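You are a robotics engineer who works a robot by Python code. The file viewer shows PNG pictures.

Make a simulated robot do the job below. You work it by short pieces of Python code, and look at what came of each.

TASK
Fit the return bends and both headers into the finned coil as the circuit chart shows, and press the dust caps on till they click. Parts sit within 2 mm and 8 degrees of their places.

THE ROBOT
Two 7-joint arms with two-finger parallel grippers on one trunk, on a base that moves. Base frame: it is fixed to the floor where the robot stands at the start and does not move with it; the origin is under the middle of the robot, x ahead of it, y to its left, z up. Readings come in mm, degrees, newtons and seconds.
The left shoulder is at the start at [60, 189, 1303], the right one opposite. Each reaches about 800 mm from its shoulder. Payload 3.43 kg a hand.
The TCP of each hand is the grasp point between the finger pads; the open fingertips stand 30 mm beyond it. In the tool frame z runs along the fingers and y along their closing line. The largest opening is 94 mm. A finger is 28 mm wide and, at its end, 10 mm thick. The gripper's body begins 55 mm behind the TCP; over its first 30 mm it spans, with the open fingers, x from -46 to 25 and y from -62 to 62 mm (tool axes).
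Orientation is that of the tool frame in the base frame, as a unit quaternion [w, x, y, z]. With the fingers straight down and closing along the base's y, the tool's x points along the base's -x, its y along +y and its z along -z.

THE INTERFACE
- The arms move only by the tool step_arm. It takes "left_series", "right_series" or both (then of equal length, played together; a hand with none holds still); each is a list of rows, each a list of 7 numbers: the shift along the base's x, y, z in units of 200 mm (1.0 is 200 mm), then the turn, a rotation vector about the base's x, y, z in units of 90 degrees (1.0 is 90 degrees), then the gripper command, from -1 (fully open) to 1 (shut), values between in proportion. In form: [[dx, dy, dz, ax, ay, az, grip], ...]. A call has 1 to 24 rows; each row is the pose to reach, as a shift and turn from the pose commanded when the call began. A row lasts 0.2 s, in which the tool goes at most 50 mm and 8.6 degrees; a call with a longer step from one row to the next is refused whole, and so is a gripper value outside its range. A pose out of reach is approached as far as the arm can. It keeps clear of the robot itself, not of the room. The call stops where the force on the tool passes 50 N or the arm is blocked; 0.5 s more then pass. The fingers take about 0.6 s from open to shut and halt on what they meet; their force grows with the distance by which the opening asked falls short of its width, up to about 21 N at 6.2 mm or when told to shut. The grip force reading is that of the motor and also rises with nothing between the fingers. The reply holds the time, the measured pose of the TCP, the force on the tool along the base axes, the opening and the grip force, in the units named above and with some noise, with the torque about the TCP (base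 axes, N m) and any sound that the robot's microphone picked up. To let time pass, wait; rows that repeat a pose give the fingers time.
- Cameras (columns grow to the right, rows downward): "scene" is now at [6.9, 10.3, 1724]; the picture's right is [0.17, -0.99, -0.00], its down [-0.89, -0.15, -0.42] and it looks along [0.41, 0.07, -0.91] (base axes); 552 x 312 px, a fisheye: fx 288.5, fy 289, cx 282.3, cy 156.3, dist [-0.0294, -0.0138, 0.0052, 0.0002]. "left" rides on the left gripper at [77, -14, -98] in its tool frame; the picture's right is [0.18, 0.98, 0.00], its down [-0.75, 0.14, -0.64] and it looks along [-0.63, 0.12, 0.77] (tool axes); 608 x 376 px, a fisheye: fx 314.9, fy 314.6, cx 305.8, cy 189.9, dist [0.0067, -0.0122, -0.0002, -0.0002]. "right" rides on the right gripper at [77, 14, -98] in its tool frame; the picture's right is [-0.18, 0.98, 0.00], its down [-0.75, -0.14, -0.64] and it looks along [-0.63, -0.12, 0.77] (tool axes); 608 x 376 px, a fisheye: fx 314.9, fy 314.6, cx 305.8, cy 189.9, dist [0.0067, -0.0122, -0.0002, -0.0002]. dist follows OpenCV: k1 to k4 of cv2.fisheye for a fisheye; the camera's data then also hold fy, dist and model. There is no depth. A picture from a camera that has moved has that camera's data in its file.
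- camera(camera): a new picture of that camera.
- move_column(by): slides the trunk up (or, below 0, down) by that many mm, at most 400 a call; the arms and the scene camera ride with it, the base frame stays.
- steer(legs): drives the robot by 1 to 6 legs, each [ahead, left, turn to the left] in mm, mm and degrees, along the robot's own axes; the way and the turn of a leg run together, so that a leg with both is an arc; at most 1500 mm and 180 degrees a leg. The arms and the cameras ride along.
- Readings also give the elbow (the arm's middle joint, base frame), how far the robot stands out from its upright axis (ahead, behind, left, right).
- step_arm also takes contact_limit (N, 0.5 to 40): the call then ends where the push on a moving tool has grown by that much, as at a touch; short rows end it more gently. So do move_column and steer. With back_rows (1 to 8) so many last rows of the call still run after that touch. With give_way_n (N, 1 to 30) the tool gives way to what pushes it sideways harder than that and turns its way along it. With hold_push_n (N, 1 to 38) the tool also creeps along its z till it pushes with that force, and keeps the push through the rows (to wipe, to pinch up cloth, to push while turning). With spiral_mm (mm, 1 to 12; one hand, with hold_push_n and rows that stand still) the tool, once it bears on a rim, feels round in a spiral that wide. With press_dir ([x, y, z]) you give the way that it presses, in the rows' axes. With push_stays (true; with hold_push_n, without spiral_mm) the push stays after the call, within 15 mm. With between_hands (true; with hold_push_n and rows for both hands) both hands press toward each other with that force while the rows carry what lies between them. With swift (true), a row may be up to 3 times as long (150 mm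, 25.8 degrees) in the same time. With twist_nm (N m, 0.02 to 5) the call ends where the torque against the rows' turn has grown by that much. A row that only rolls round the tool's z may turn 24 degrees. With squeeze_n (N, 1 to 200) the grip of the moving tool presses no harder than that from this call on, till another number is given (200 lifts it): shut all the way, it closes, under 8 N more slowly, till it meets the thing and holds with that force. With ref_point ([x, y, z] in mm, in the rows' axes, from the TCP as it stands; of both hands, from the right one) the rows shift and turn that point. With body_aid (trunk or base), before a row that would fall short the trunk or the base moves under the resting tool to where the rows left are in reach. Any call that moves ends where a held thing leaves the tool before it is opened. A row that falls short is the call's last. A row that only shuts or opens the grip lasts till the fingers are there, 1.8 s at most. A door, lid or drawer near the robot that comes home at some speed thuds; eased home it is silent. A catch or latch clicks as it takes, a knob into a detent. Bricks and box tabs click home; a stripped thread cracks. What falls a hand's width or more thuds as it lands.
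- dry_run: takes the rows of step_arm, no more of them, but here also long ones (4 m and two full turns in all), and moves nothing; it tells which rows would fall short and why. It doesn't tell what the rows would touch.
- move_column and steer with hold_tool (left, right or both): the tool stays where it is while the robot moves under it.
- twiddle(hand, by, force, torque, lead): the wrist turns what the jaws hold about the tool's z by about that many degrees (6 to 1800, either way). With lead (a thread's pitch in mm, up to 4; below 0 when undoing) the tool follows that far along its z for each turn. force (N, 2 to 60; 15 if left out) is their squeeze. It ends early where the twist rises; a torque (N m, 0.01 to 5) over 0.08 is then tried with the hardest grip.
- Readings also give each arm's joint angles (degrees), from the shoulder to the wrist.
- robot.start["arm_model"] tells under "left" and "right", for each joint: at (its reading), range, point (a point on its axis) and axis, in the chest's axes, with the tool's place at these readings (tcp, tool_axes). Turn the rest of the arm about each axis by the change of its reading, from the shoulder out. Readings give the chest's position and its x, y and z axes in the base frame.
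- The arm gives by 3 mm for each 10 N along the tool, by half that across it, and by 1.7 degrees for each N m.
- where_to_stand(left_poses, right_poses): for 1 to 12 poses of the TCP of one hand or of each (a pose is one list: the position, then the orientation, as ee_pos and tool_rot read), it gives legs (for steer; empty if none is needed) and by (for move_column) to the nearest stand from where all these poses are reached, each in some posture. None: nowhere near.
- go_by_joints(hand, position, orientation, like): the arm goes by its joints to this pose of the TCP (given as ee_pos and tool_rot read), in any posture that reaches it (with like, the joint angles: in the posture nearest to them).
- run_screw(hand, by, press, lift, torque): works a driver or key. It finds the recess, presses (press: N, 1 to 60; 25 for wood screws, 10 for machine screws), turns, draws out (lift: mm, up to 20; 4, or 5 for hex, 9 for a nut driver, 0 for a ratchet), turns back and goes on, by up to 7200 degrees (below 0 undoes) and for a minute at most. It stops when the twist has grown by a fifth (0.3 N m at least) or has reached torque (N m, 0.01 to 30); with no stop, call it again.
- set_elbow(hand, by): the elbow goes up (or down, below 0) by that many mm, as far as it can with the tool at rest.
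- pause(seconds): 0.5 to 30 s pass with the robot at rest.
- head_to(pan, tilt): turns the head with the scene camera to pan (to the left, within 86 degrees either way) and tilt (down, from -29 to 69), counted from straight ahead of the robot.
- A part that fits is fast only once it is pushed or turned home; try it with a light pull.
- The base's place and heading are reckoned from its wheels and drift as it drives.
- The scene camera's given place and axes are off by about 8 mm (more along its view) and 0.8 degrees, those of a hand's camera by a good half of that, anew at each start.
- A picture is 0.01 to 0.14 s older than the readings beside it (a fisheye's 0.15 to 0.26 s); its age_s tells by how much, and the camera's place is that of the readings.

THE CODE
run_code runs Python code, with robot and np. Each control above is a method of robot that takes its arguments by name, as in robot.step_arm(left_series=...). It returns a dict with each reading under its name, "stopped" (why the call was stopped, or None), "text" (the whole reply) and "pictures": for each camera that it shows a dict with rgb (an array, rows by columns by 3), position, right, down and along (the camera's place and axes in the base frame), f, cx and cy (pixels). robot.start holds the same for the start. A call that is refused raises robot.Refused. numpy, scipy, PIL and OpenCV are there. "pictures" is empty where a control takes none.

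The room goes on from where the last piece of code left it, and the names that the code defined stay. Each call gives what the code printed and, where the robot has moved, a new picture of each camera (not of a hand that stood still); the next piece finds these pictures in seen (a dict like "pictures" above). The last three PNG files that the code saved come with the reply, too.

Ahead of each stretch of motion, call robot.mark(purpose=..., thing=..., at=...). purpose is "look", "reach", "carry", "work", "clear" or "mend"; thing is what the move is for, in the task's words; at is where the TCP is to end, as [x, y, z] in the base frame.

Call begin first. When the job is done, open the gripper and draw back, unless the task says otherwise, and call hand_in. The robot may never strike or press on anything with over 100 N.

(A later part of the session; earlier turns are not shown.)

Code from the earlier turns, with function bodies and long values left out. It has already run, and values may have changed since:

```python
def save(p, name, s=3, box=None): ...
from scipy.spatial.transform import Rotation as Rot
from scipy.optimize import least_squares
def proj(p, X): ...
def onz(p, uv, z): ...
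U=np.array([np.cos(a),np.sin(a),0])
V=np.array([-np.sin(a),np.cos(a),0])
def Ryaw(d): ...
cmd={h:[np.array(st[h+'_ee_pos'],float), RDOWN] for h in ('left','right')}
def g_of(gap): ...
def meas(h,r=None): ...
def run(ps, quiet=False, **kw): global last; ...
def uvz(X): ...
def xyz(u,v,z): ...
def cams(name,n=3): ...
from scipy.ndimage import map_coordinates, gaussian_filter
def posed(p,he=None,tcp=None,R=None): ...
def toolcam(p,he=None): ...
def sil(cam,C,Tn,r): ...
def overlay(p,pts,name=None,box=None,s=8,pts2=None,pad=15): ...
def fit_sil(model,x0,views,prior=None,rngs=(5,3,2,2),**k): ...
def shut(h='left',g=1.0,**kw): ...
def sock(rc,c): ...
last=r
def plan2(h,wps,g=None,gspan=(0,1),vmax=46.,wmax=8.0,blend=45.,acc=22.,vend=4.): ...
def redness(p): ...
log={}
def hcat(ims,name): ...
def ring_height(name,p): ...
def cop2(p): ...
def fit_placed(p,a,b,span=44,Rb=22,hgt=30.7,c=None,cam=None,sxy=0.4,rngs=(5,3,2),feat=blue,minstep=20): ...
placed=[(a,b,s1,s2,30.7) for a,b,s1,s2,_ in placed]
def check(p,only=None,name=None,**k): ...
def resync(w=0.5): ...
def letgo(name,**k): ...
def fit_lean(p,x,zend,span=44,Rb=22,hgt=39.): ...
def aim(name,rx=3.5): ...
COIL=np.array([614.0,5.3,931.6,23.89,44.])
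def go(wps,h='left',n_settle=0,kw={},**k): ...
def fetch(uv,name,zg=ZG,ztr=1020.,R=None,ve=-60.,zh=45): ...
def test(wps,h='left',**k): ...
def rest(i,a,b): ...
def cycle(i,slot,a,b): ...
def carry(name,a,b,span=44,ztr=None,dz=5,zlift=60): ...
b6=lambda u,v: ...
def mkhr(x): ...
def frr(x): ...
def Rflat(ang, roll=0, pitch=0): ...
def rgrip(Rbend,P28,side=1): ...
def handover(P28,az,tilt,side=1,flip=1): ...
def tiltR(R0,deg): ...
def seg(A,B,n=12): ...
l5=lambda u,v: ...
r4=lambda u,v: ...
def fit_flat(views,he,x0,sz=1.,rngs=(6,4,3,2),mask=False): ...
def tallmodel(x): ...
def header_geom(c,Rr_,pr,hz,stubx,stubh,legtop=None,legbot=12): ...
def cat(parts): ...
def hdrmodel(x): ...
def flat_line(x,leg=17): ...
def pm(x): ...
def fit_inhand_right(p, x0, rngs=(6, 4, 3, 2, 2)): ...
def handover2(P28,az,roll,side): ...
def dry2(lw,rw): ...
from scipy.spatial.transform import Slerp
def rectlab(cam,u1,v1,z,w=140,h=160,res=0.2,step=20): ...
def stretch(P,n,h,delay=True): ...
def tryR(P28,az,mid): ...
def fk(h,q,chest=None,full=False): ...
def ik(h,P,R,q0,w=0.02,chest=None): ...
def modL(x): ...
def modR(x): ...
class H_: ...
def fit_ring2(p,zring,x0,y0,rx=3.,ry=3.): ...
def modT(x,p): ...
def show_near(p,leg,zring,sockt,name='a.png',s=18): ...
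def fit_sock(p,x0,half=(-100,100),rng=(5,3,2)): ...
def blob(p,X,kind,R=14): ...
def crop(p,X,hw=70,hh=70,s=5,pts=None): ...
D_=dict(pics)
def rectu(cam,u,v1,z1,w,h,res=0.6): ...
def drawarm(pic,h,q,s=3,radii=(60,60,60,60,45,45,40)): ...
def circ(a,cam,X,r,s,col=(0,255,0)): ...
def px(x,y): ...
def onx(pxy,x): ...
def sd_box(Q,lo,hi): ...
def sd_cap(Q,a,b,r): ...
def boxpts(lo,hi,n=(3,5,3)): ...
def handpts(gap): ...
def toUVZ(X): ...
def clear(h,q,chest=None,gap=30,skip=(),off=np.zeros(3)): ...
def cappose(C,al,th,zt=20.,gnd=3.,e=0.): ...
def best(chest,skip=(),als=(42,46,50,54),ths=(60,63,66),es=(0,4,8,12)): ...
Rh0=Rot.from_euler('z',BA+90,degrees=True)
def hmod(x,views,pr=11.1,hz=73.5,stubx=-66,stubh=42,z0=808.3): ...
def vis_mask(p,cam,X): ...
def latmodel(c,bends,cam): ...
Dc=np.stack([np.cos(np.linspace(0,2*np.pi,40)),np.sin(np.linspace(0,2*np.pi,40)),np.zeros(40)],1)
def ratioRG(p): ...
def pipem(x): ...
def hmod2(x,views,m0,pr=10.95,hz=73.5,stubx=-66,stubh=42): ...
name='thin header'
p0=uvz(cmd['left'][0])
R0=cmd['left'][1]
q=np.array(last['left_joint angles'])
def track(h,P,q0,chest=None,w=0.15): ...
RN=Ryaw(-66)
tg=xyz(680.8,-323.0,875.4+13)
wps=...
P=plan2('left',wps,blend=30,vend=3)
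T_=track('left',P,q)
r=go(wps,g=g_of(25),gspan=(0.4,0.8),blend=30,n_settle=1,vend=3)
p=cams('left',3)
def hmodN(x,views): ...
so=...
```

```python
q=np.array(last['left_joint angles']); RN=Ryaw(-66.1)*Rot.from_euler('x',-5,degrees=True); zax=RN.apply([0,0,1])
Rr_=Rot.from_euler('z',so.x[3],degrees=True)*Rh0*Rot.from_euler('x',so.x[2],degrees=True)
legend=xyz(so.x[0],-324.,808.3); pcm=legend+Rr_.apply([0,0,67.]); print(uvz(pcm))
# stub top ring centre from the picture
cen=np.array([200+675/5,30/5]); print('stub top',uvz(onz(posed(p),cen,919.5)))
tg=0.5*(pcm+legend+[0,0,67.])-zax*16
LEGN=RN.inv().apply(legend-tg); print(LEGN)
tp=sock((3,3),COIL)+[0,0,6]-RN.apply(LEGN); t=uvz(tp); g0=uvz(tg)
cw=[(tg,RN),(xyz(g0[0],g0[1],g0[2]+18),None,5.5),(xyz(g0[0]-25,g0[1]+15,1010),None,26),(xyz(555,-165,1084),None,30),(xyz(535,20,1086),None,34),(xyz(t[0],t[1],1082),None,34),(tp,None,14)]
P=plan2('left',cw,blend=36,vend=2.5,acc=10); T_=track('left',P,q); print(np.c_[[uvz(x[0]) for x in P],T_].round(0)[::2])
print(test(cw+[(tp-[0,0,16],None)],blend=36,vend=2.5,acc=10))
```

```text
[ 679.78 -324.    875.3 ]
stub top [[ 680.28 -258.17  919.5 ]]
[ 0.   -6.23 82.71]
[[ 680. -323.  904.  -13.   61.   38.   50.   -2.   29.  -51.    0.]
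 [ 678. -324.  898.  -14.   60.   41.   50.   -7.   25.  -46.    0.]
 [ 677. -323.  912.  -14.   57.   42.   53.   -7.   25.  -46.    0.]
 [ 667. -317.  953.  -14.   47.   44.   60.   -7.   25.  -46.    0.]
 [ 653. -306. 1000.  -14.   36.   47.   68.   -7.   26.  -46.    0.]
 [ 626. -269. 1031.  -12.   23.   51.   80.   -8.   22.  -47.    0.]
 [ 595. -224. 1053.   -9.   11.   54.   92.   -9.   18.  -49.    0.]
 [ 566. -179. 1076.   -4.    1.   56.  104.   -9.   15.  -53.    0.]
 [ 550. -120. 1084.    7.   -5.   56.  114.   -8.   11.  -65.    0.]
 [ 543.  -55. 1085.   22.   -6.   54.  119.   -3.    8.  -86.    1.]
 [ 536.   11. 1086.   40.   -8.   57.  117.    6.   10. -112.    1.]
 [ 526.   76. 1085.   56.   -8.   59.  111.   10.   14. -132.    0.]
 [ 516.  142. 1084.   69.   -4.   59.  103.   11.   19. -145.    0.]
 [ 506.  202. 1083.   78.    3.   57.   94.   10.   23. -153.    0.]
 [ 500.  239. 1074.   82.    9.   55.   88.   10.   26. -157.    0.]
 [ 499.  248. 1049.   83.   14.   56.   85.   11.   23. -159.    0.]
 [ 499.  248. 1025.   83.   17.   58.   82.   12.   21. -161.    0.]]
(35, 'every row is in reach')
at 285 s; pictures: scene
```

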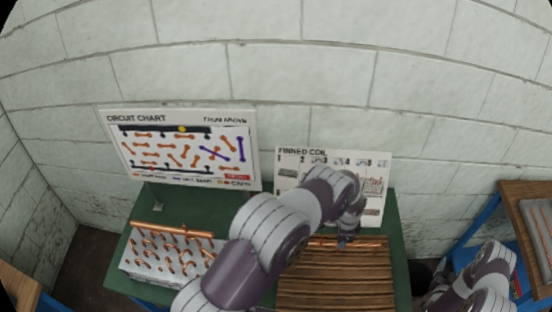

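```python
sh=tg-p['tcp']; c0,R0=cmd['left'][0].copy(),cmd['left'][1]; sl_=Slerp([0,1],Rot.concatenate([R0,RN]))
robot.mark(purpose='reach',thing=name,at=tg.tolist())
r=run({'left':[(c0+sh*[f2,f2,f_],sl_(f2),g_of(25)) for f_,f2 in ((0.3,0.6),(0.72,1),(1,1))]+[(c0+sh,RN,1.0)]},squeeze_n=18)
print(r['left_finger_gap'])
G=cams('left',3); print(uvz(G['tcp']),uvz(tg))
so=fit_sil(lambda x:hmodN(x,[G]),np.array([679.3,-324.2,0,-0.2]),[G],prior=lambda x:np.array([(x[0]-679.3)/2,(x[1]+324.2)/0.7,x[2]/3,x[3]/0.5]),rngs=(5,3,2)); print(so.x,so.rms,so.n,so.sd)
overlay(G,np.vstack([sil(*m[1:])[0] for m in so.model]),'a.png',box=(200,0,440,260),s=5,pts2=np.vstack([e[0][e[1]] for e in so.E]));
```

```text
left t 286.6 pos [749.6 -20.4 891.1] ypr [-66.06  -4.85   1.77] F [0.1, 0.7, 1.3] T [-0.09, -0.06, -0.01] gap 12.1 gf 15.5 stop None
12.1
[ 676.5  -323.53  891.1 ] [ 678.   -324.    891.24]
[ 679.07 -322.65   -1.09   -0.07] 0.5118593289815728 42 [0.21 0.09 0.19 0.08]
at 287 s; pictures: scene, left, a.png
```

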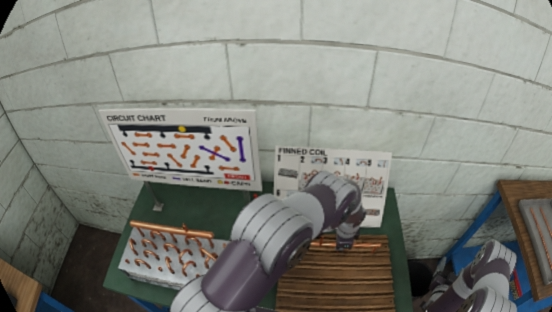

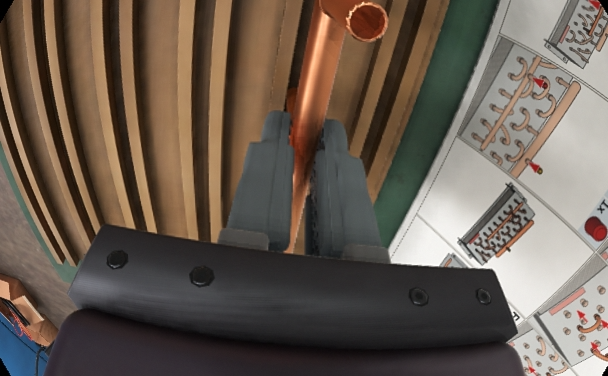

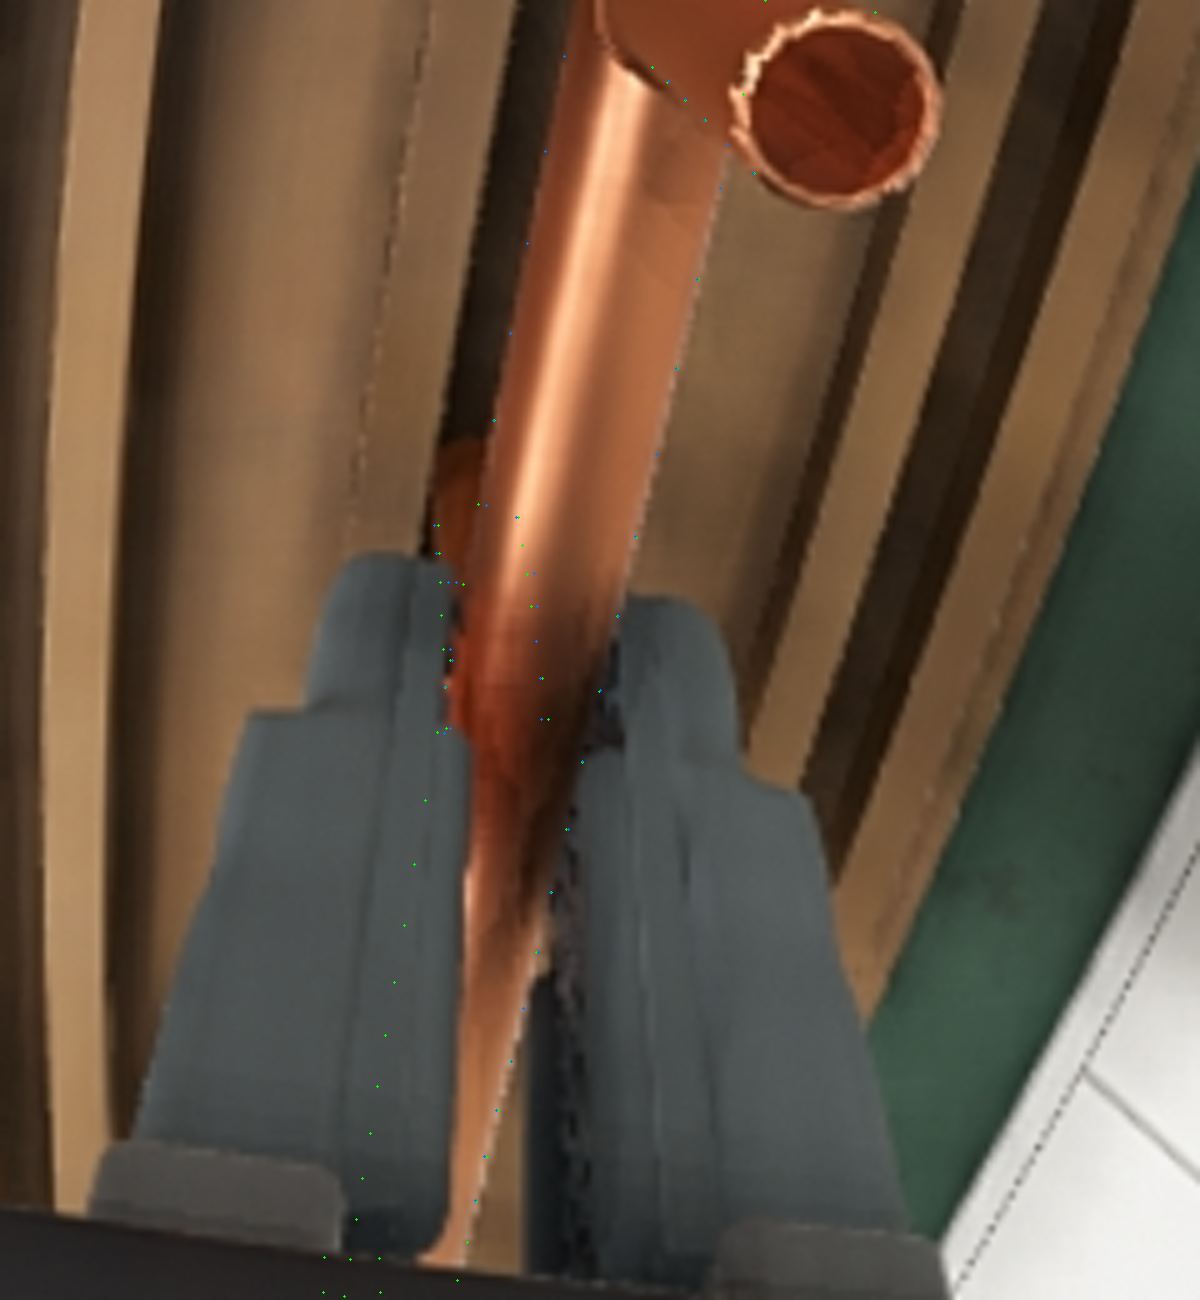

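```python
LEGN=G['R'].inv().apply(xyz(so.x[0],so.x[1],808.3)-G['tcp']); print(LEGN)
log[name]=dict(G=G,LEG=LEGN); d=log[name]
cmd['left'][0]=0.4*cmd['left'][0]+0.6*G['tcp']; print(uvz(cmd['left'][0]))
Rt_=Rot.from_euler('z',-0.15,degrees=True)*RN
tp=sock((3,3),COIL)+[0,0,7]-Rt_.apply(LEGN); t=uvz(tp); g0=uvz(cmd['left'][0])
robot.mark(purpose='carry',thing=name,at=(tp-[0,0,16]).tolist())
cw=[(xyz(g0[0],g0[1],g0[2]+18),None,5.5),(xyz(g0[0]-25,g0[1]+15,1010),None,26),(xyz(555,-175,1084),None,30),(xyz(535,20,1086),None,34),(xyz(t[0],t[1],1082),Rt_,34),(tp,None,14)]
r=go(cw,blend=36,n_settle=2,vend=2.5,acc=10)
print(r['left_finger_gap'],r['left_mean force'],r['left_joint angles'],[l for l in r['text'].split('\n') if 'heard' in l])
p=cams('left',3); save(p,'a.png',s=3)
```

```text
[ 1.38 -4.87 82.69]
[ 676.52 -323.05  891.11]
left t 294.7 pos [ 355.9  427.8 1022.2] ypr [-66.07  -4.88   1.61] F [-0.2, 0.4, -1.2] T [-0.02, -0.01, -0.01] gap 12.1 gf 16.4 stop None
   rows 34 cmd-meas [-1.27 -0.46 -0.8 ]
12.1 [-0.13, 0.22, -1.36] [83.3, 16.8, 60.7, 79.6, 13.1, 21.1, -161.9] []
at 295 s; pictures: scene, left, a.png
```

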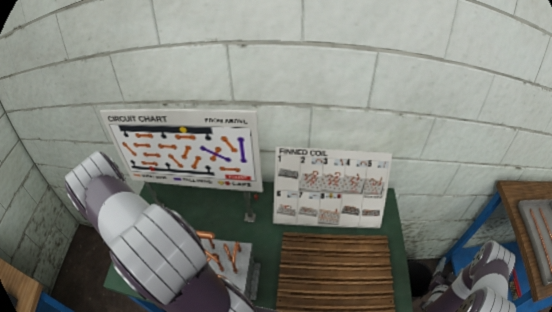

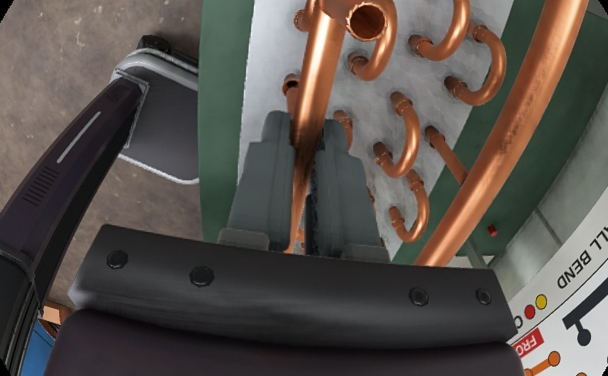

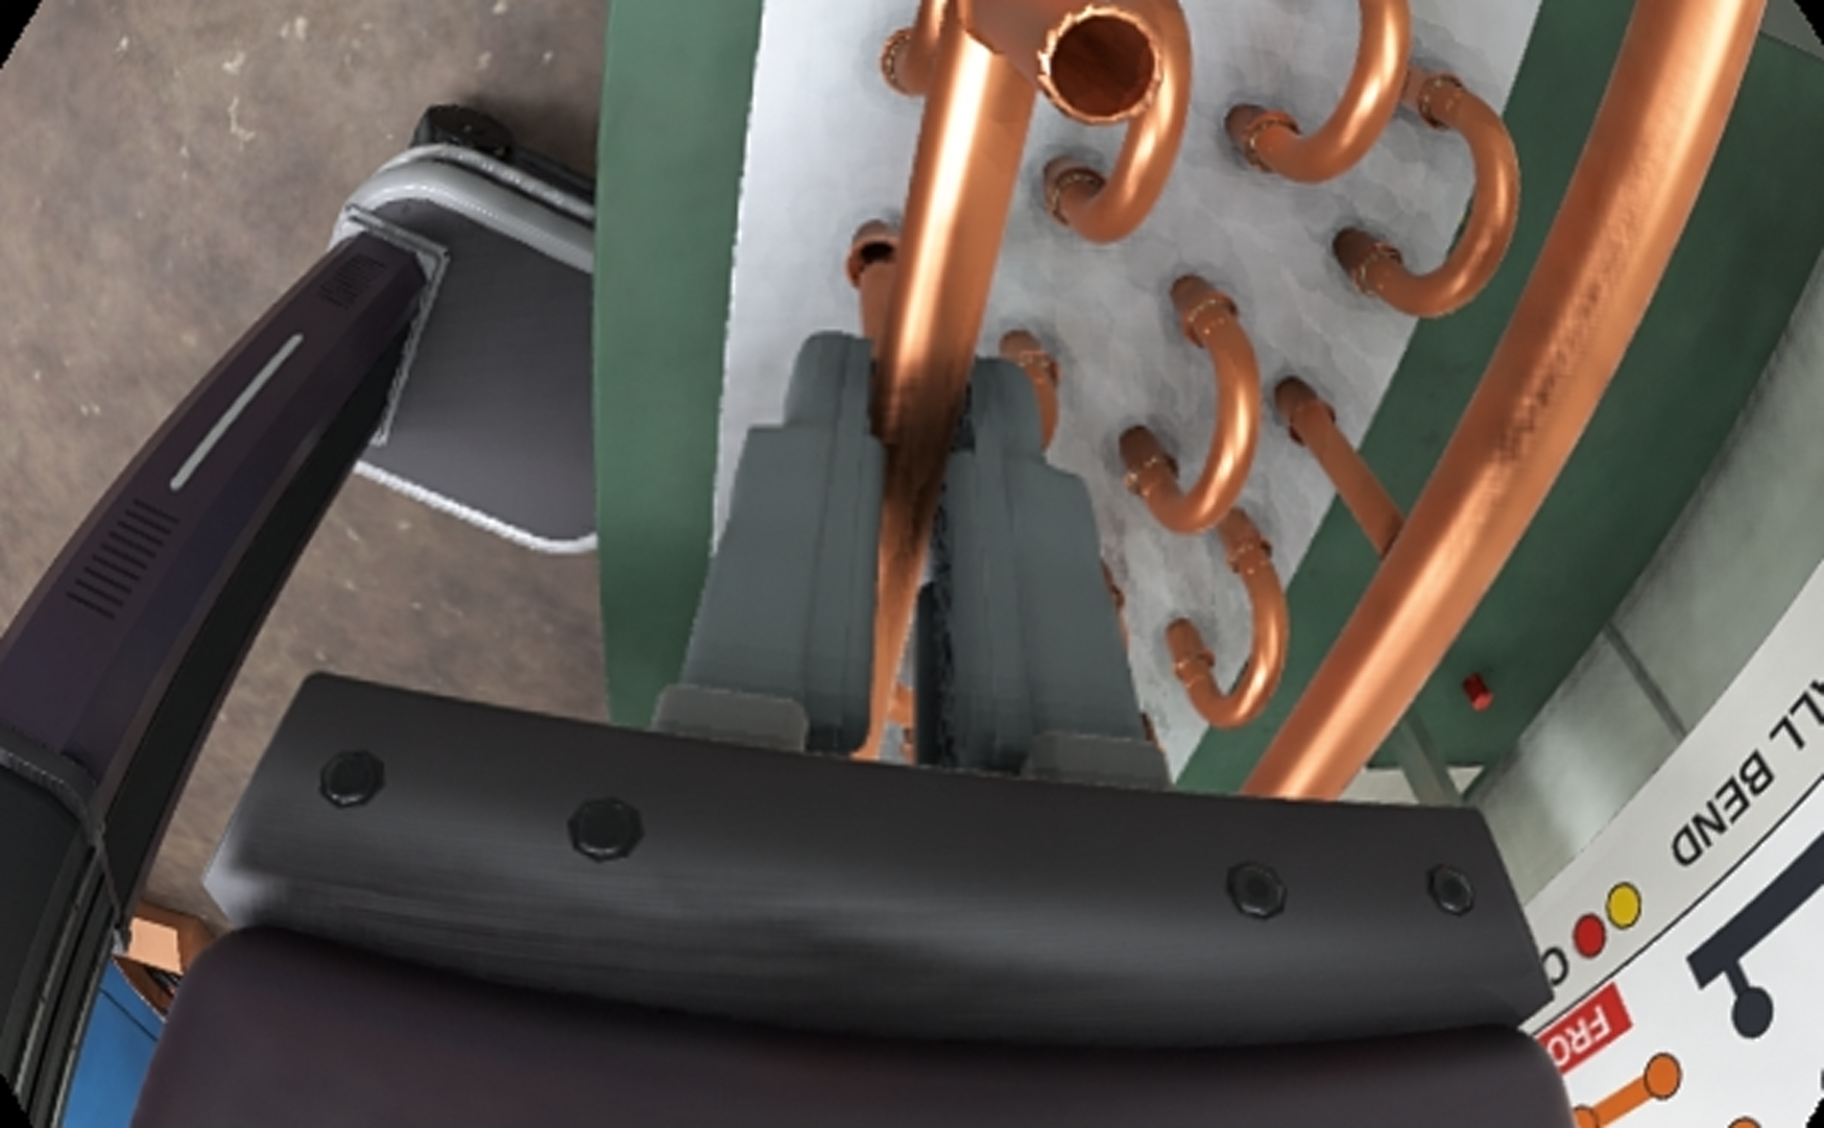

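```python
cam=posed(p); cT=toolcam(p)
def pick(keys): return [q for q in placed if (q[0],q[1]) in keys or (q[1],q[0]) in keys]
vb=pick([((1,3),(1,4)),((1,1),(1,2)),((0,1),(0,2)),((0,4),(0,5)),((2,1),(2,2))])
sl=fit_sil(lambda x:latmodel(list(x)+[44],vb,cam),np.array(COIL[:4]),[p],prior=lambda x:(x-np.array(COIL[:4]))/[3,3,1.2,0.4],rngs=(6,4,3,2),minstep=10); print(sl.x,sl.rms,sl.n,sl.sd)
cL=list(sl.x)+[44]
def pipem(x):
    C=np.array([[s_,x[0]+s_*np.radians(x[2]),x[1]+s_*np.radians(x[3])] for s_ in np.r_[np.linspace(16,58,36)]]); Tn=np.tile([1,np.radians(x[2]),np.radians(x[3])],(len(C),1))
    return [(0,cT,C,Tn,x[4])]
for q in (G,p):
    sp=fit_sil(pipem,np.array([0,16,0,0.,6.3]),[q],prior=lambda x:np.array([x[0]/0.15,(x[1]-16)/1.,x[2]/1,x[3]/0.3,(x[4]-6.3)/0.5]),rngs=(4,3,2),minstep=12); print('pipe',sp.x,sp.rms,sp.n,sp.sd)
pd=p['R'].apply([1,np.radians(sp.x[2]),0]); print('pipe heading',np.degrees(np.arctan2(-pd[0],pd[1])),'slope',np.degrees(pd[2]))
pd=G['R'].apply([1,np.radians(sp.x[2]),0]); print('in rack',np.degrees(np.arctan2(-pd[0],pd[1])),'slope',np.degrees(pd[2]))
legw=p['tcp']+p['R'].apply(LEGN)
A=np.vstack([proj(cam,sock(k,cL)+6.6*Dc) for k in [(0,3),(3,3),(1,3),(2,3),(3,2),(0,2),(1,2),(2,2),(1,4)]]+[sil(*m[1:])[0] for m in sl.model]+[sil(*sp.model[0][1:])[0]])
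hcat([overlay(p,A,box=(240,0,540,260),s=4),overlay(p,proj(cam,sock((3,3),cL)+6.6*Dc),pts2=proj(cam,legw+4.76*Dc),box=(275,66,313,116),s=18)],'a.png')
print('socket - leg',uvz(sock((3,3),cL))-uvz(legw))
```

```text
[614.99   5.62 933.19  24.  ] 0.23732028117793671 149 [0.3  0.07 0.17 0.06]
pipe [-0.09 16.43 -0.05  0.02  6.27] 0.2517773453981427 61 [0.1  0.88 0.12 0.3  0.05]
pipe [-0.05 16.29  0.    0.03  6.25] 0.23658721378054365 51 [0.1  0.9  0.14 0.3  0.06]
pipe heading 23.833928792474374 slope -0.499518565079586
in rack 23.84090579528308 slope -0.34108196369493693
socket - leg [-1.01  0.9  -6.21]
at 295 s; pictures: a.png
```

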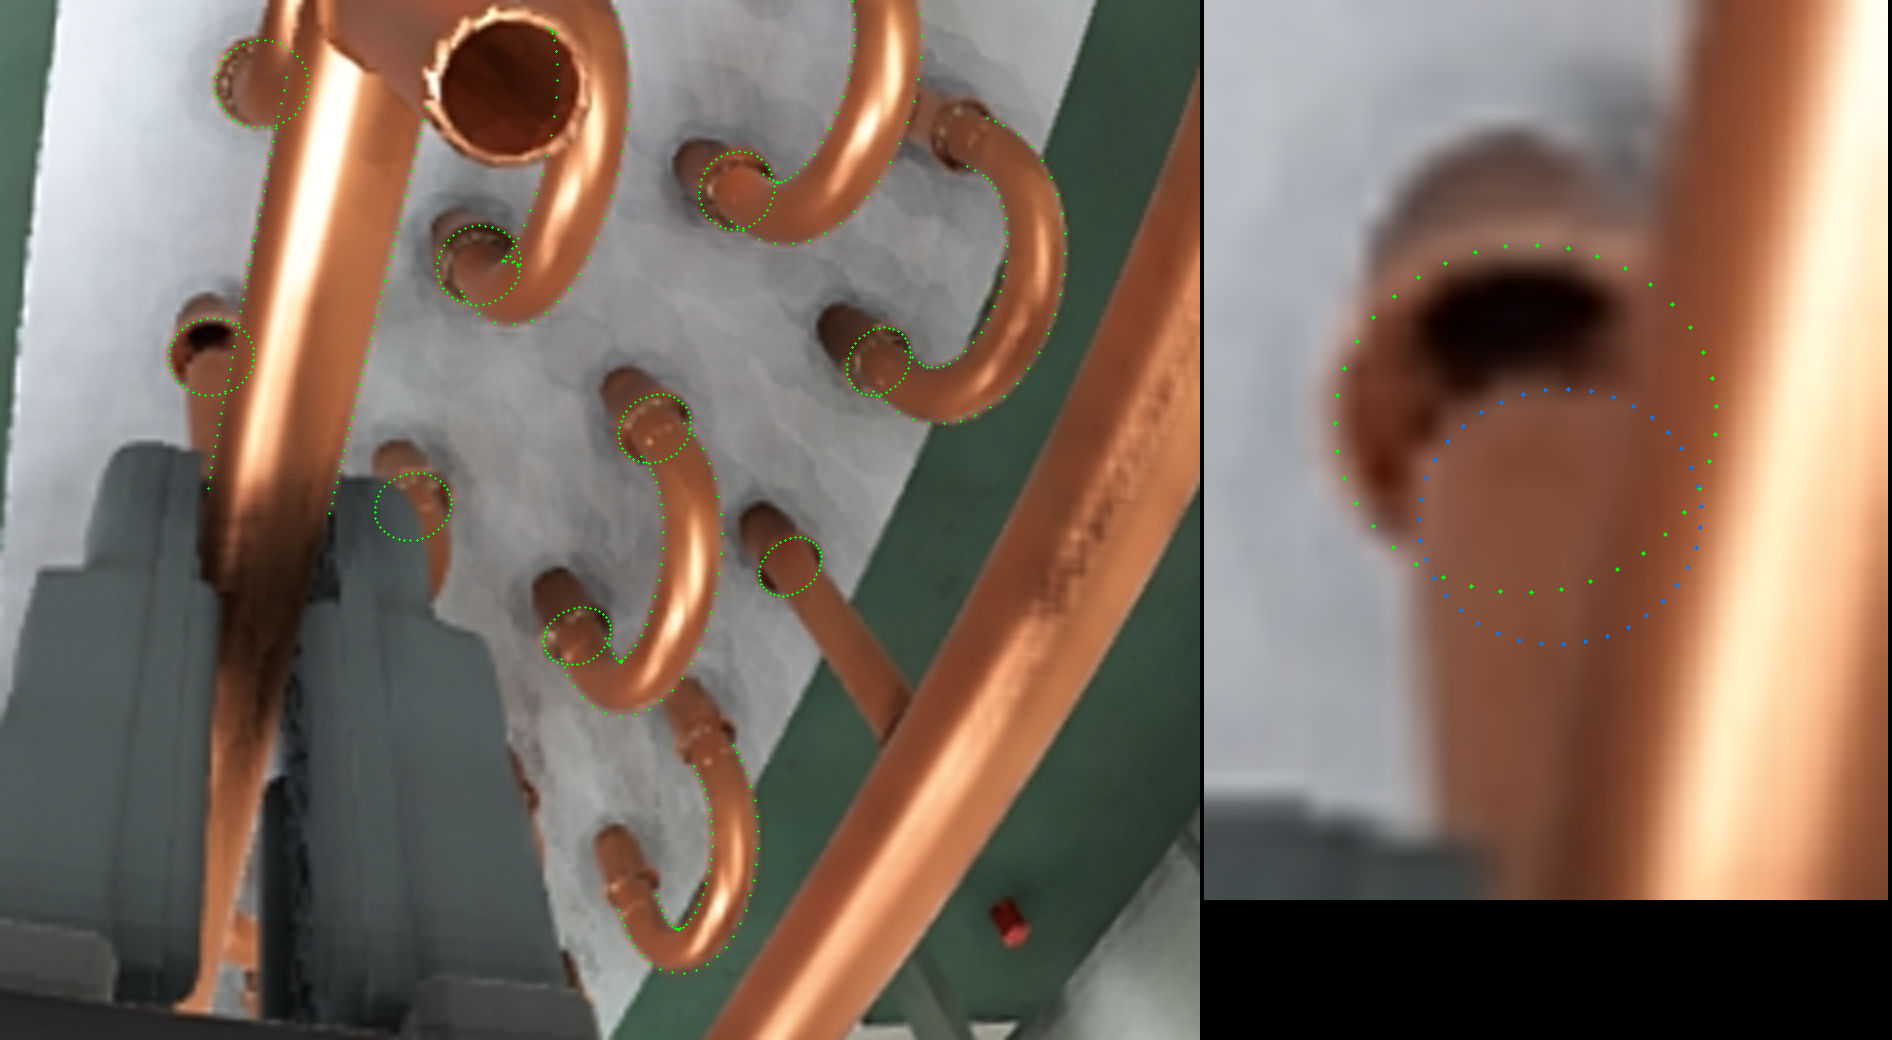

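```python
c0=cmd['left'][0].copy(); Rc=Rot.from_euler('z',0.08,degrees=True)*cmd['left'][1]; sh=-U*0.5+V*0.55
robot.mark(purpose='work',thing=name,at=(c0+sh-[0,0,16]).tolist())
r=run({'left':[(c0+sh+[0,0,dz],Rc,1.0) for dz in (-2.5,-5,-8,-11,-15,-19,-23)]},contact_limit=7)
ze=meas('left')[0][2]-82.8; print('ends at',ze,r['left_ft_torque'])
if r['stopped']: cmd['left'][0][:2]=(c0+sh)[:2]
Q=cams('left',3)
hcat([overlay(Q,np.array([[0,0]]),box=(240,0,440,260),s=4),overlay(Q,np.array([[0,0]]),box=(272,66,313,116),s=18)],'a.png')
```

```text
left t 296.7 pos [ 355.2  429.5 1006.7] ypr [-66.06  -4.75   1.84] F [-0.2, 0.3, -0.5] T [-0.05, 0.02, -0.03] gap 12.1 gf 15.8 stop stopped in row 7 (left hand): the force on the tool changed by as much as was asked; the commanded pose now lies on the row's line, as far along as the tool got
ends at 923.9000000000001 [-0.05, 0.02, -0.03]
at 297 s; pictures: scene, left, a.png
```

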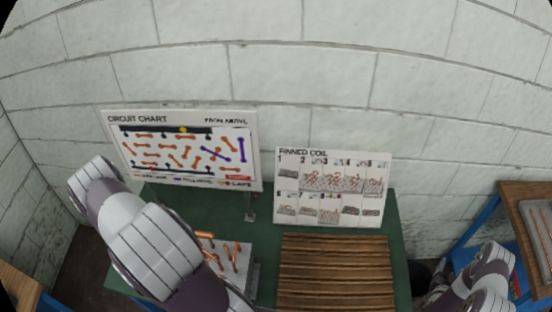

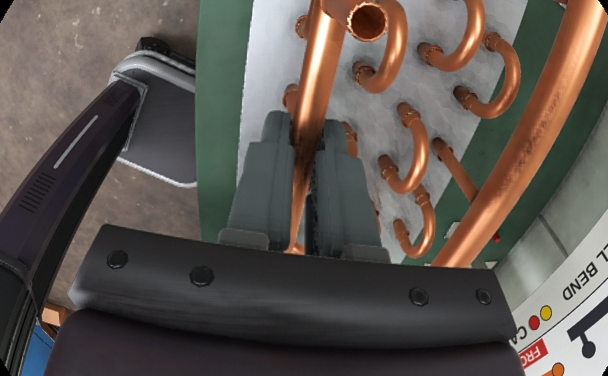

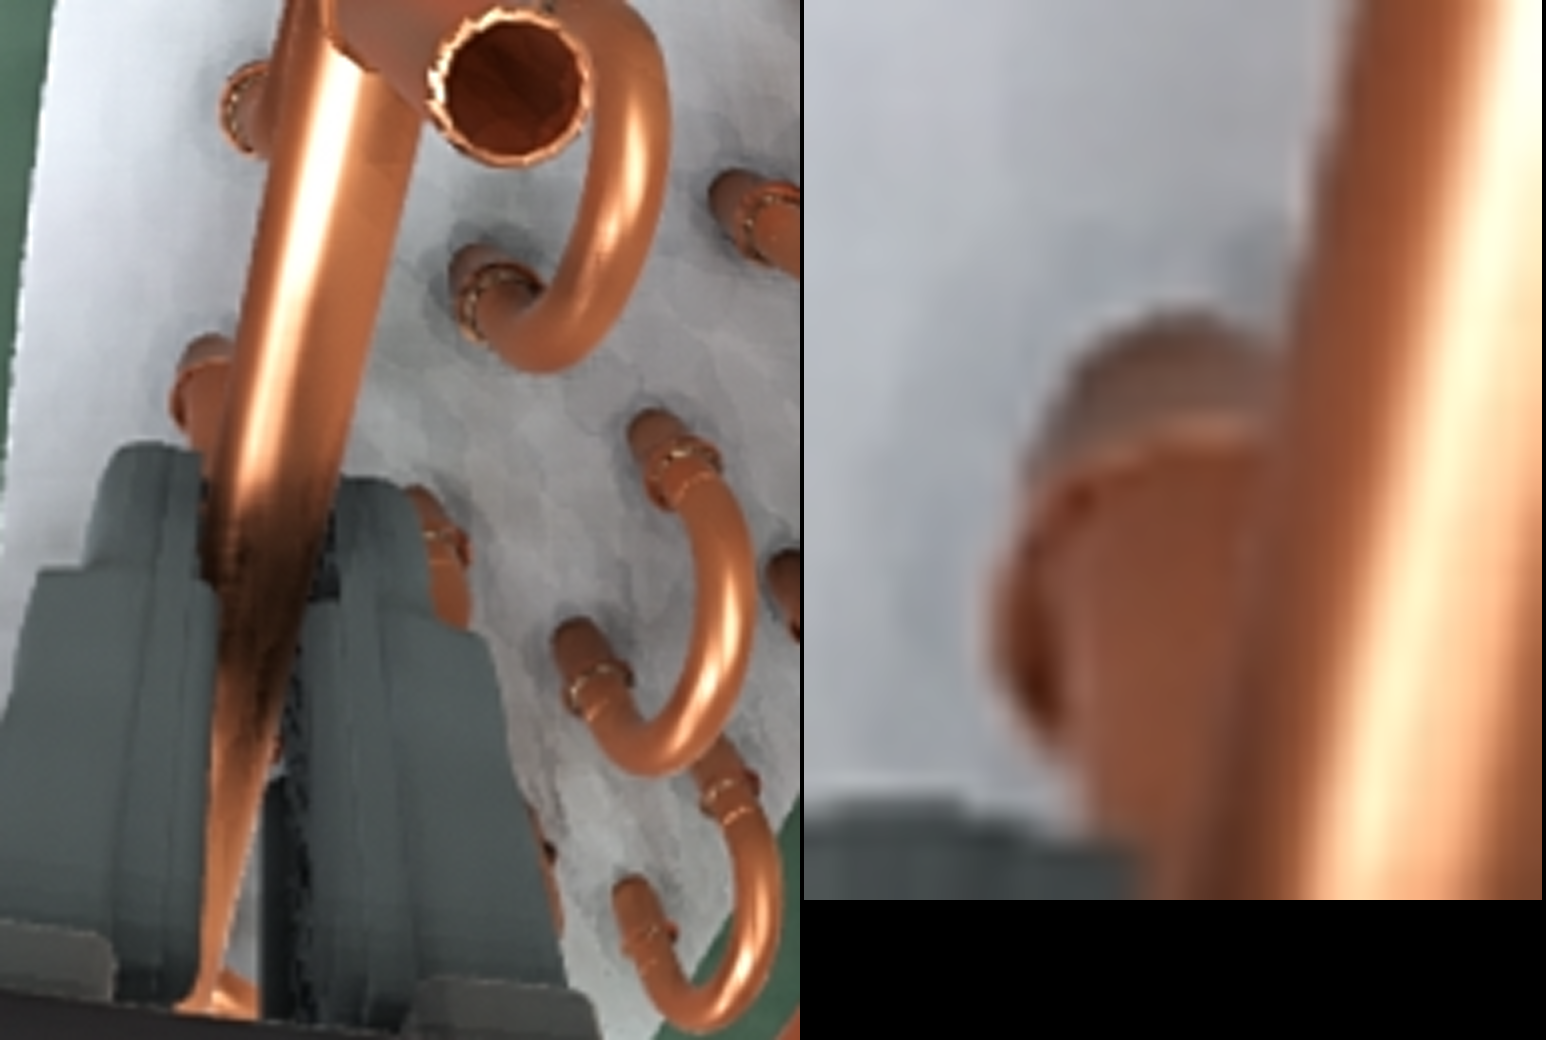

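```python
robot.mark(purpose='clear',thing=name,at=(cmd['left'][0]+[0,0,50]).tolist())
r=shut('left',g_of(25)); resync()
Q=cams('left',3); d['Q']=Q
sl=fit_sil(lambda x:latmodel(list(x)+[44],vb,posed(Q)),np.array(COIL[:4]),[Q],prior=lambda x:(x-np.array(COIL[:4]))/[3,3,1.5,0.4],rngs=(6,4,3,2),minstep=10); print(sl.x,sl.rms,sl.n)
cL=list(sl.x)+[44]; m0=uvz(sock((3,3),cL))
so=fit_sil(lambda x:hmod2(x,[Q],m0,pr=6.25,hz=67.,stubx=66,stubh=44),np.array([923,0,0,0.]),[Q],prior=lambda x:np.array([(x[0]-923)/4,x[1]/4,x[2]/2,x[3]/0.3]),rngs=(5,3,2)); print(so.x,so.rms,so.n,so.sd)
# stub's top rim
def fit_rim(p,X0,r_=4.76,rng=(3,3,6)):
    cam=posed(p); A=p['rgb'].astype(float).mean(2); a=np.linspace(0,2*np.pi,48,endpoint=False); D=np.stack([np.cos(a),np.sin(a),0*a],1)
    f=lambda C,rr:map_coordinates(A,proj(cam,C+rr*D)[:,::-1].T,order=1,mode='nearest')
    from scipy.optimize import minimize
    sc=lambda C:-(np.mean(np.clip(f(C,r_-0.4)-f(C,r_-1.3),-20,60)))
    Gd=[(sc(X0+[i,j,k]),i,j,k) for i in np.arange(-rng[0],rng[0]+.1,0.5) for j in np.arange(-rng[1],rng[1]+.1,0.5) for k in np.arange(-rng[2],rng[2]+.1,3)]
    b=min(Gd); s=minimize(sc,X0+np.array(b[1:]),method='Nelder-Mead',options=dict(initial_simplex=X0+np.array(b[1:])+np.vstack([np.zeros(3),np.diag([.4,.4,1.5])]),xatol=0.02)); return s.x,-s.fun
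X,sc=fit_rim(Q,xyz(m0[0],m0[1]+66,1034)); print('stub top',uvz(X),sc,'middle socket',m0)
overlay(Q,np.vstack([sil(*m[1:])[0] for m in so.model]+[proj(posed(Q),X+4.36*Dc)]),'a.png',box=(220,0,460,260),s=5,pts2=np.vstack([e[0][e[1]] for e in so.E]));
```

```text
left t 297.3 pos [ 355.4  428.9 1006.9] ypr [-66.07  -4.78   1.68] F [0.4, -0.1, -0.3] T [0.03, 0.02, 0.02] gap 25.4 gf 0.0 stop None
[615.84   6.66 933.07  24.13] 0.2167310175786497 143
[922.23  -0.28  -0.13   0.05] 0.5559034553375829 35 [0.8  0.14 0.09 0.08]
stub top [ 501.24  313.96 1031.84] 59.82839843710702 middle socket [500.96 248.4  933.07]
at 298 s; pictures: scene, left, a.png
```

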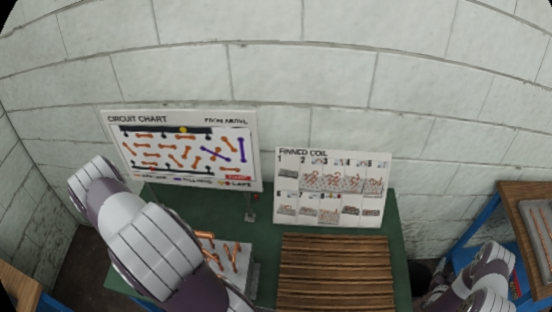

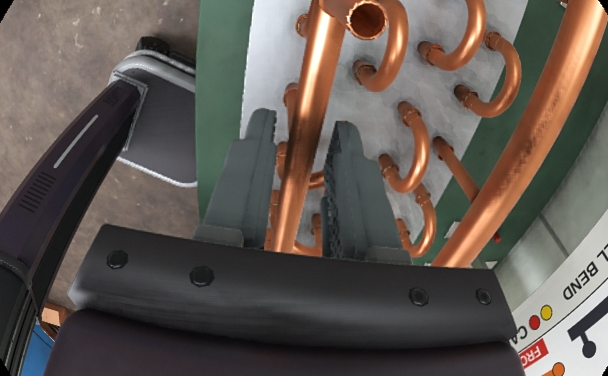

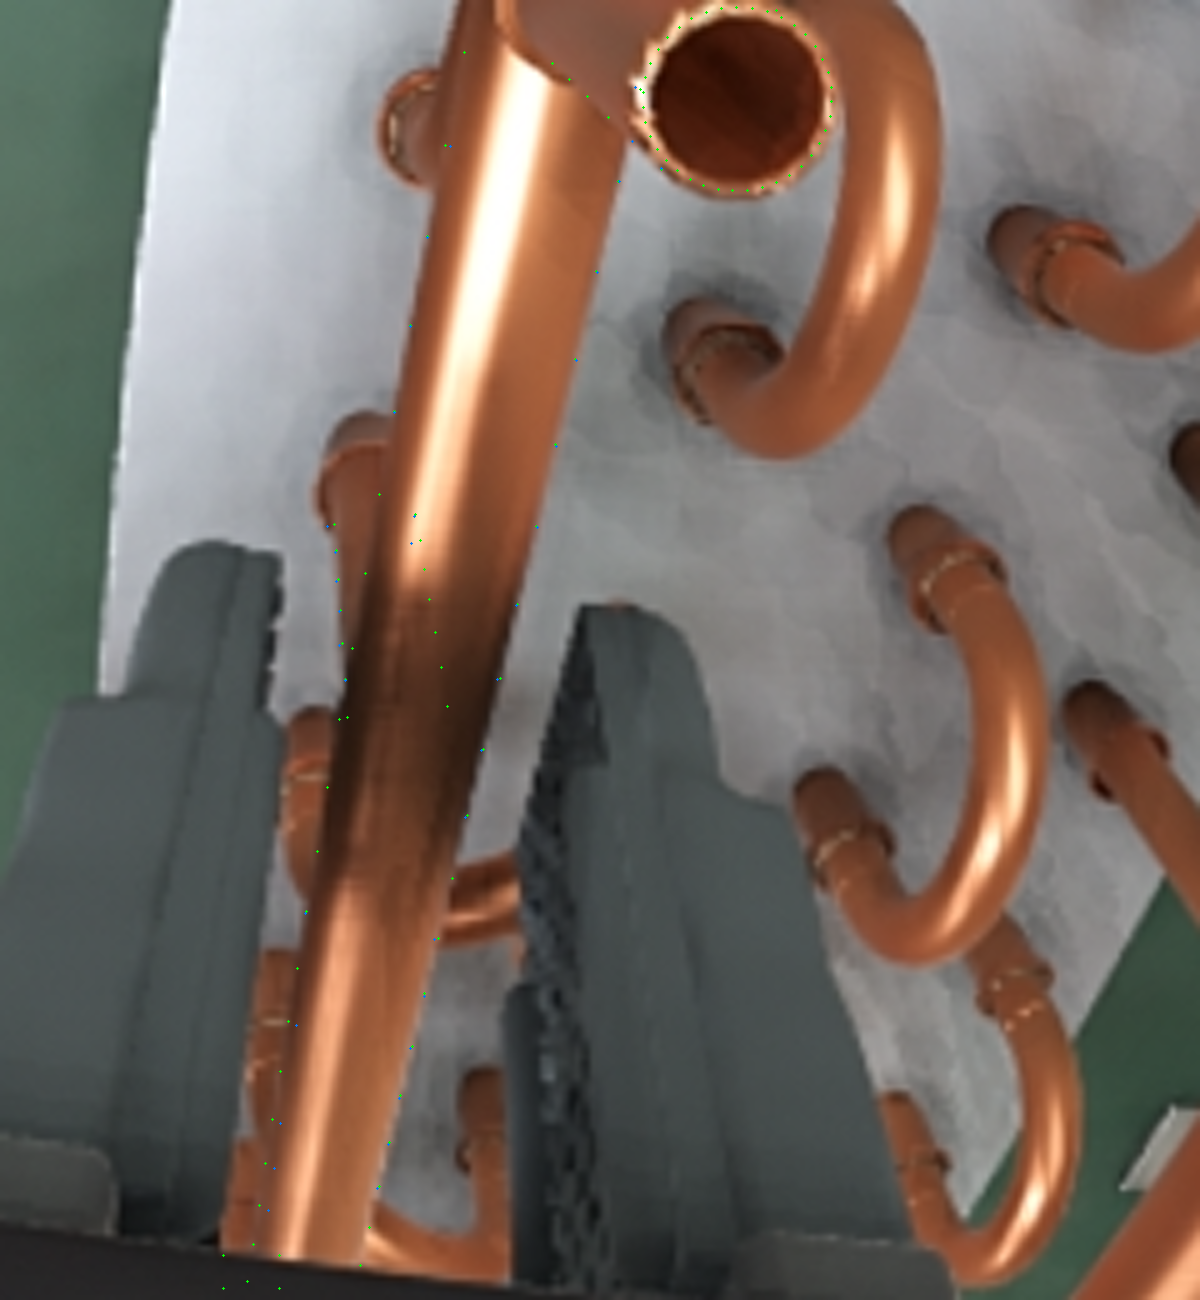

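```python
STUBR=X-(sock((3,3),cL)-sock((3,3),COIL))*0.6; print(uvz(STUBR))
q=np.array(last['left_joint angles']); p0=uvz(cmd['left'][0]); R0=cmd['left'][1]; print(p0,last['chest position'])
for yaw,tl in ((-66,0),(-66,6),(-66,12),(-50,0)):
    Ry=tiltR(Ryaw(yaw),tl); tg=xyz(723,269,833+(tl>0)*2)-Ry.apply([0,0,25])*[1,1,0]
    wps=[(xyz(p0[0]-2,p0[1],1062),None,28),(xyz(610,262,1068),Ry),(xyz(715,268,1040),None),(tg+[0,0,60],None),(tg,None,14)]
    P=plan2('left',wps,blend=40,vend=3); T_=track('left',P,q)
    print(yaw,tl,T_[-1].round(0),test(wps,blend=40,vend=3))
    print('   ',list(clear('left',T_[-1][:7],gap=30).items())[:4])
```

```text
[ 500.75  313.44 1030.96]
[ 498.2   246.98 1006.9 ] [238.7, -110.4, 1310.5]
-66 0 [  61.  109.    0.   17.   -0.   53. -127.    1.] (16, 'every row is in reach')
    [('bench', (5.2, 'hand')), ('coil', (33.9, 'hand')), ('stubY', (47.8, 'fore2')), ('chart', (49.9, 'wrist'))]
-66 6 [  59.   97.   15.   21.   -7.   43. -120.    0.] (16, 'every row is in reach')
    [('bench', (5.7, 'hand')), ('coil', (34.4, 'hand')), ('chart', (49.1, 'wrist')), ('stubY', (49.5, 'fore2'))]
-66 12 [  56.   91.   23.   23.  -17.   38. -110.    0.] (16, 'every row is in reach')
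    [('bench', (4.8, 'hand')), ('coil', (34.4, 'hand')), ('stubY', (43.6, 'fore2')), ('chart', (49.0, 'wrist'))]
-50 0 [  61.  109.    0.   17.   -0.   53. -111.    1.] (16, 'every row is in reach')
    [('bench', (5.2, 'hand')), ('coil', (16.1, 'hand')), ('thick', (45.3, 'hand')), ('stubY', (47.8, 'fore2'))]
at 298 s; pictures: scene
```

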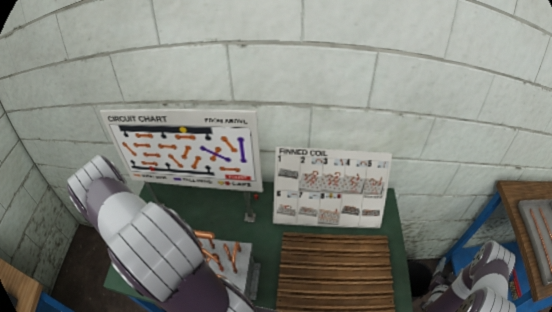

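```python
name='yellow dust cap'
RY=tiltR(Ryaw(-66),8); zax=RY.apply([0,0,1]); tg=xyz(723,269,805)-zax*30
robot.mark(purpose='reach',thing=name,at=tg.tolist())
wps=[(xyz(p0[0]-3,p0[1],1064),None,26),(xyz(612,258,1070),RY),(xyz(718,264,1035),None),(tg+[0,0,70],None),(tg+[0,0,22],None,16)]
P=plan2('left',wps,blend=36,vend=3); T_=track('left',P,q)
print(min((list(clear('left',t_[:7],gap=28).items())[0][1][0],list(clear('left',t_[:7],gap=28).items())[0][0],i) for i,t_ in enumerate(T_) if i>2))
r=go(wps,g=g_of(28),gspan=(0.5,0.9),blend=36,n_settle=1,vend=3); print(r['left_joint angles'])
p=cams('left',4); print(uvz(p['tcp']))
save(p,'a.png',s=10,box=(270,70,350,160))
```

```text
(23.2, 'thick', 5)
left t 300.8 pos [551.9 535.4 854.4] ypr [-65.99   3.3    6.93] F [0.5, -0.2, 0.4] T [0.01, -0.01, -0.03] gap 27.6 gf 0.1 stop None
   rows 15 cmd-meas [0.88 0.6  2.31]
[58.4, 86.9, 22.6, 27.4, -9.9, 39.2, -117.0]
[721.95 264.63 854.4 ]
at 301 s; pictures: scene, left, a.png
```

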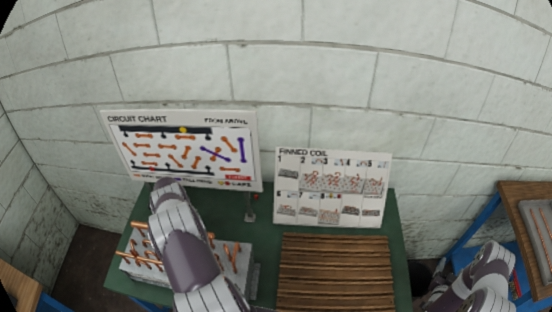

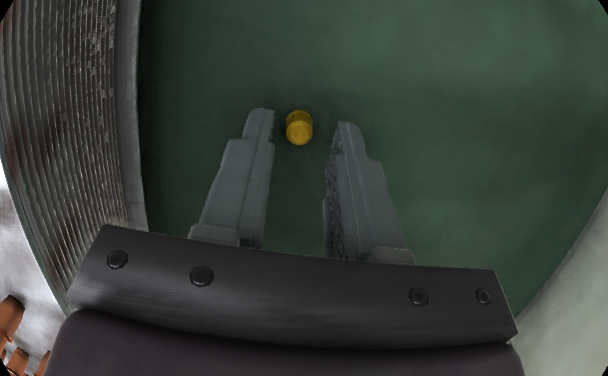

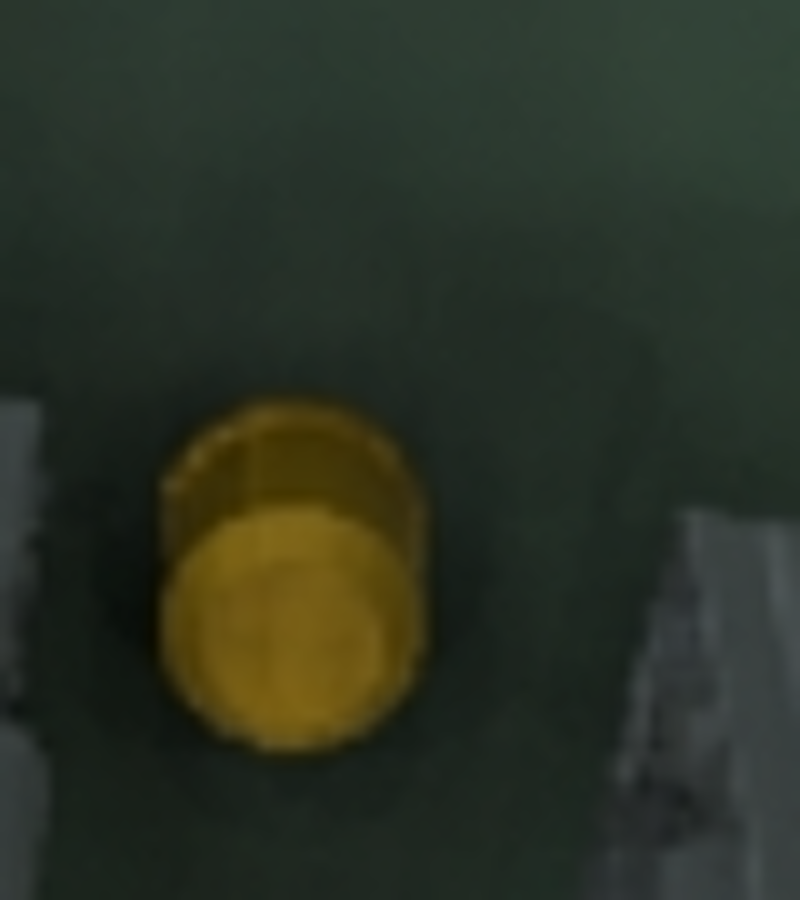

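```python
def topblob(p,X,R=16):
    cam=posed(p); q=proj(cam,np.array([X]))[0]; x0,y0=int(max(q[0]-R,0)),int(max(q[1]-R,0)); A=p['rgb'][y0:int(q[1]+R),x0:int(q[0]+R)].astype(float)
    Y=(A[...,0]+A[...,1])/2-A[...,2]; m=Y>0.68*np.percentile(Y,97)
    yy,xx=np.nonzero(m); return np.array([xx.mean()+x0,yy.mean()+y0]),np.sqrt(m.sum()/np.pi)
obs=[(posed(p),np.array([298.9,132.5]),13.0,'now')]
for k in ('short return bend 2H','short return bend 2Q','short return bend 3H','short return bend 3Q','short return bend 7H','short return bend 7Q'):
    b=topblob(D_[k],xyz(722,269,815),R=12); obs.append((posed(D_[k]),b[0],b[1],k))
f=lambda x:np.concatenate([(proj(o[0],np.array([x]))[0]-o[1])*np.linalg.norm(x-o[0]['position'])/315 for o in obs])
s=least_squares(f,xyz(722,269,815)); print(uvz(s.x),s.fun.round(1))
for o in obs: print(o[3],'r',round(o[2]*np.linalg.norm(s.x-o[0]['position'])/315,2))
cam=posed(p)
for zt in (814,816,818,820): 
    Xt=onz(cam,np.array([298.9,132.5]),zt)[0]; 
    best_=min((np.linalg.norm(proj(cam,np.array([[Xt[0],Xt[1],zb]]))[0]-[298.9,121.8]),zb) for zb in np.arange(790,806,0.25))
    print(zt,uvz(Xt),'base z',best_,'r',13.2*np.linalg.norm(Xt-cam['position'])/315)
```

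```text
[721.08 269.69 818.34] [ 0.2  0.6  0.3 -1.  -1.2 -0.1 -0.1  1.4 -0.1 -0.3  0.9 -0.1  0.1 -0.6]
now r 6.31
short return bend 2H r 5.43
short return bend 2Q r 5.7
short return bend 3H r 5.53
short return bend 3Q r 5.37
short return bend 7H r 5.54
short return bend 7Q r 5.78
814 [721.1 268.6 814. ] base z (np.float64(0.04462490627733726), np.float64(798.0)) r 6.589790607858728
816 [720.96 269.37 816.  ] base z (np.float64(0.06352758652042774), np.float64(800.25)) r 6.499795303792851
818 [720.82 270.14 818.  ] base z (np.float64(0.07483341734710576), np.float64(802.25)) r 6.409799999726973
820 [720.69 270.91 820.  ] base z (np.float64(0.05688790326946772), np.float64(804.5)) r 6.319804695661097
at 301 s; pictures: none, as the robot has not moved
```

```python
tg=xyz(721,269.5,804.2)-zax*30; sh=tg-p['tcp']; c0=cmd['left'][0].copy(); print(sh)
robot.mark(purpose='reach',thing=name,at=tg.tolist())
r=run({'left':[(c0+sh*[f2,f2,f_],RY,g_of(26)) for f_,f2 in ((0.25,0.6),(0.5,1),(0.75,1),(1,1))]},contact_limit=4)
assert not r['stopped']
r=shut('left',1.0,squeeze_n=15); print(r['left_finger_gap'])
G=cams('left',4); print(uvz(G['tcp']),uvz(tg)); log[name]=dict(G=G); d=log[name]
save(G,'a.png',s=10,box=(270,80,350,190))
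```

```text
[ -1.15   0.24 -20.49]
left t 302.1 pos [549.9 536.  835.3] ypr [-65.98   3.2    6.86] F [-1.3, 0.1, 0.5] T [0.0, -0.03, 0.0] gap 25.9 gf 0.0 stop None
left t 302.9 pos [550.1 535.7 835.7] ypr [-65.97   2.98   6.99] F [-1.2, -0.4, 0.9] T [0.01, 0.07, -0.02] gap 13.0 gf 13.3 stop None
13.0
[720.43 265.64 835.7 ] [721.   265.32 833.91]
at 303 s; pictures: scene, left, a.png
```

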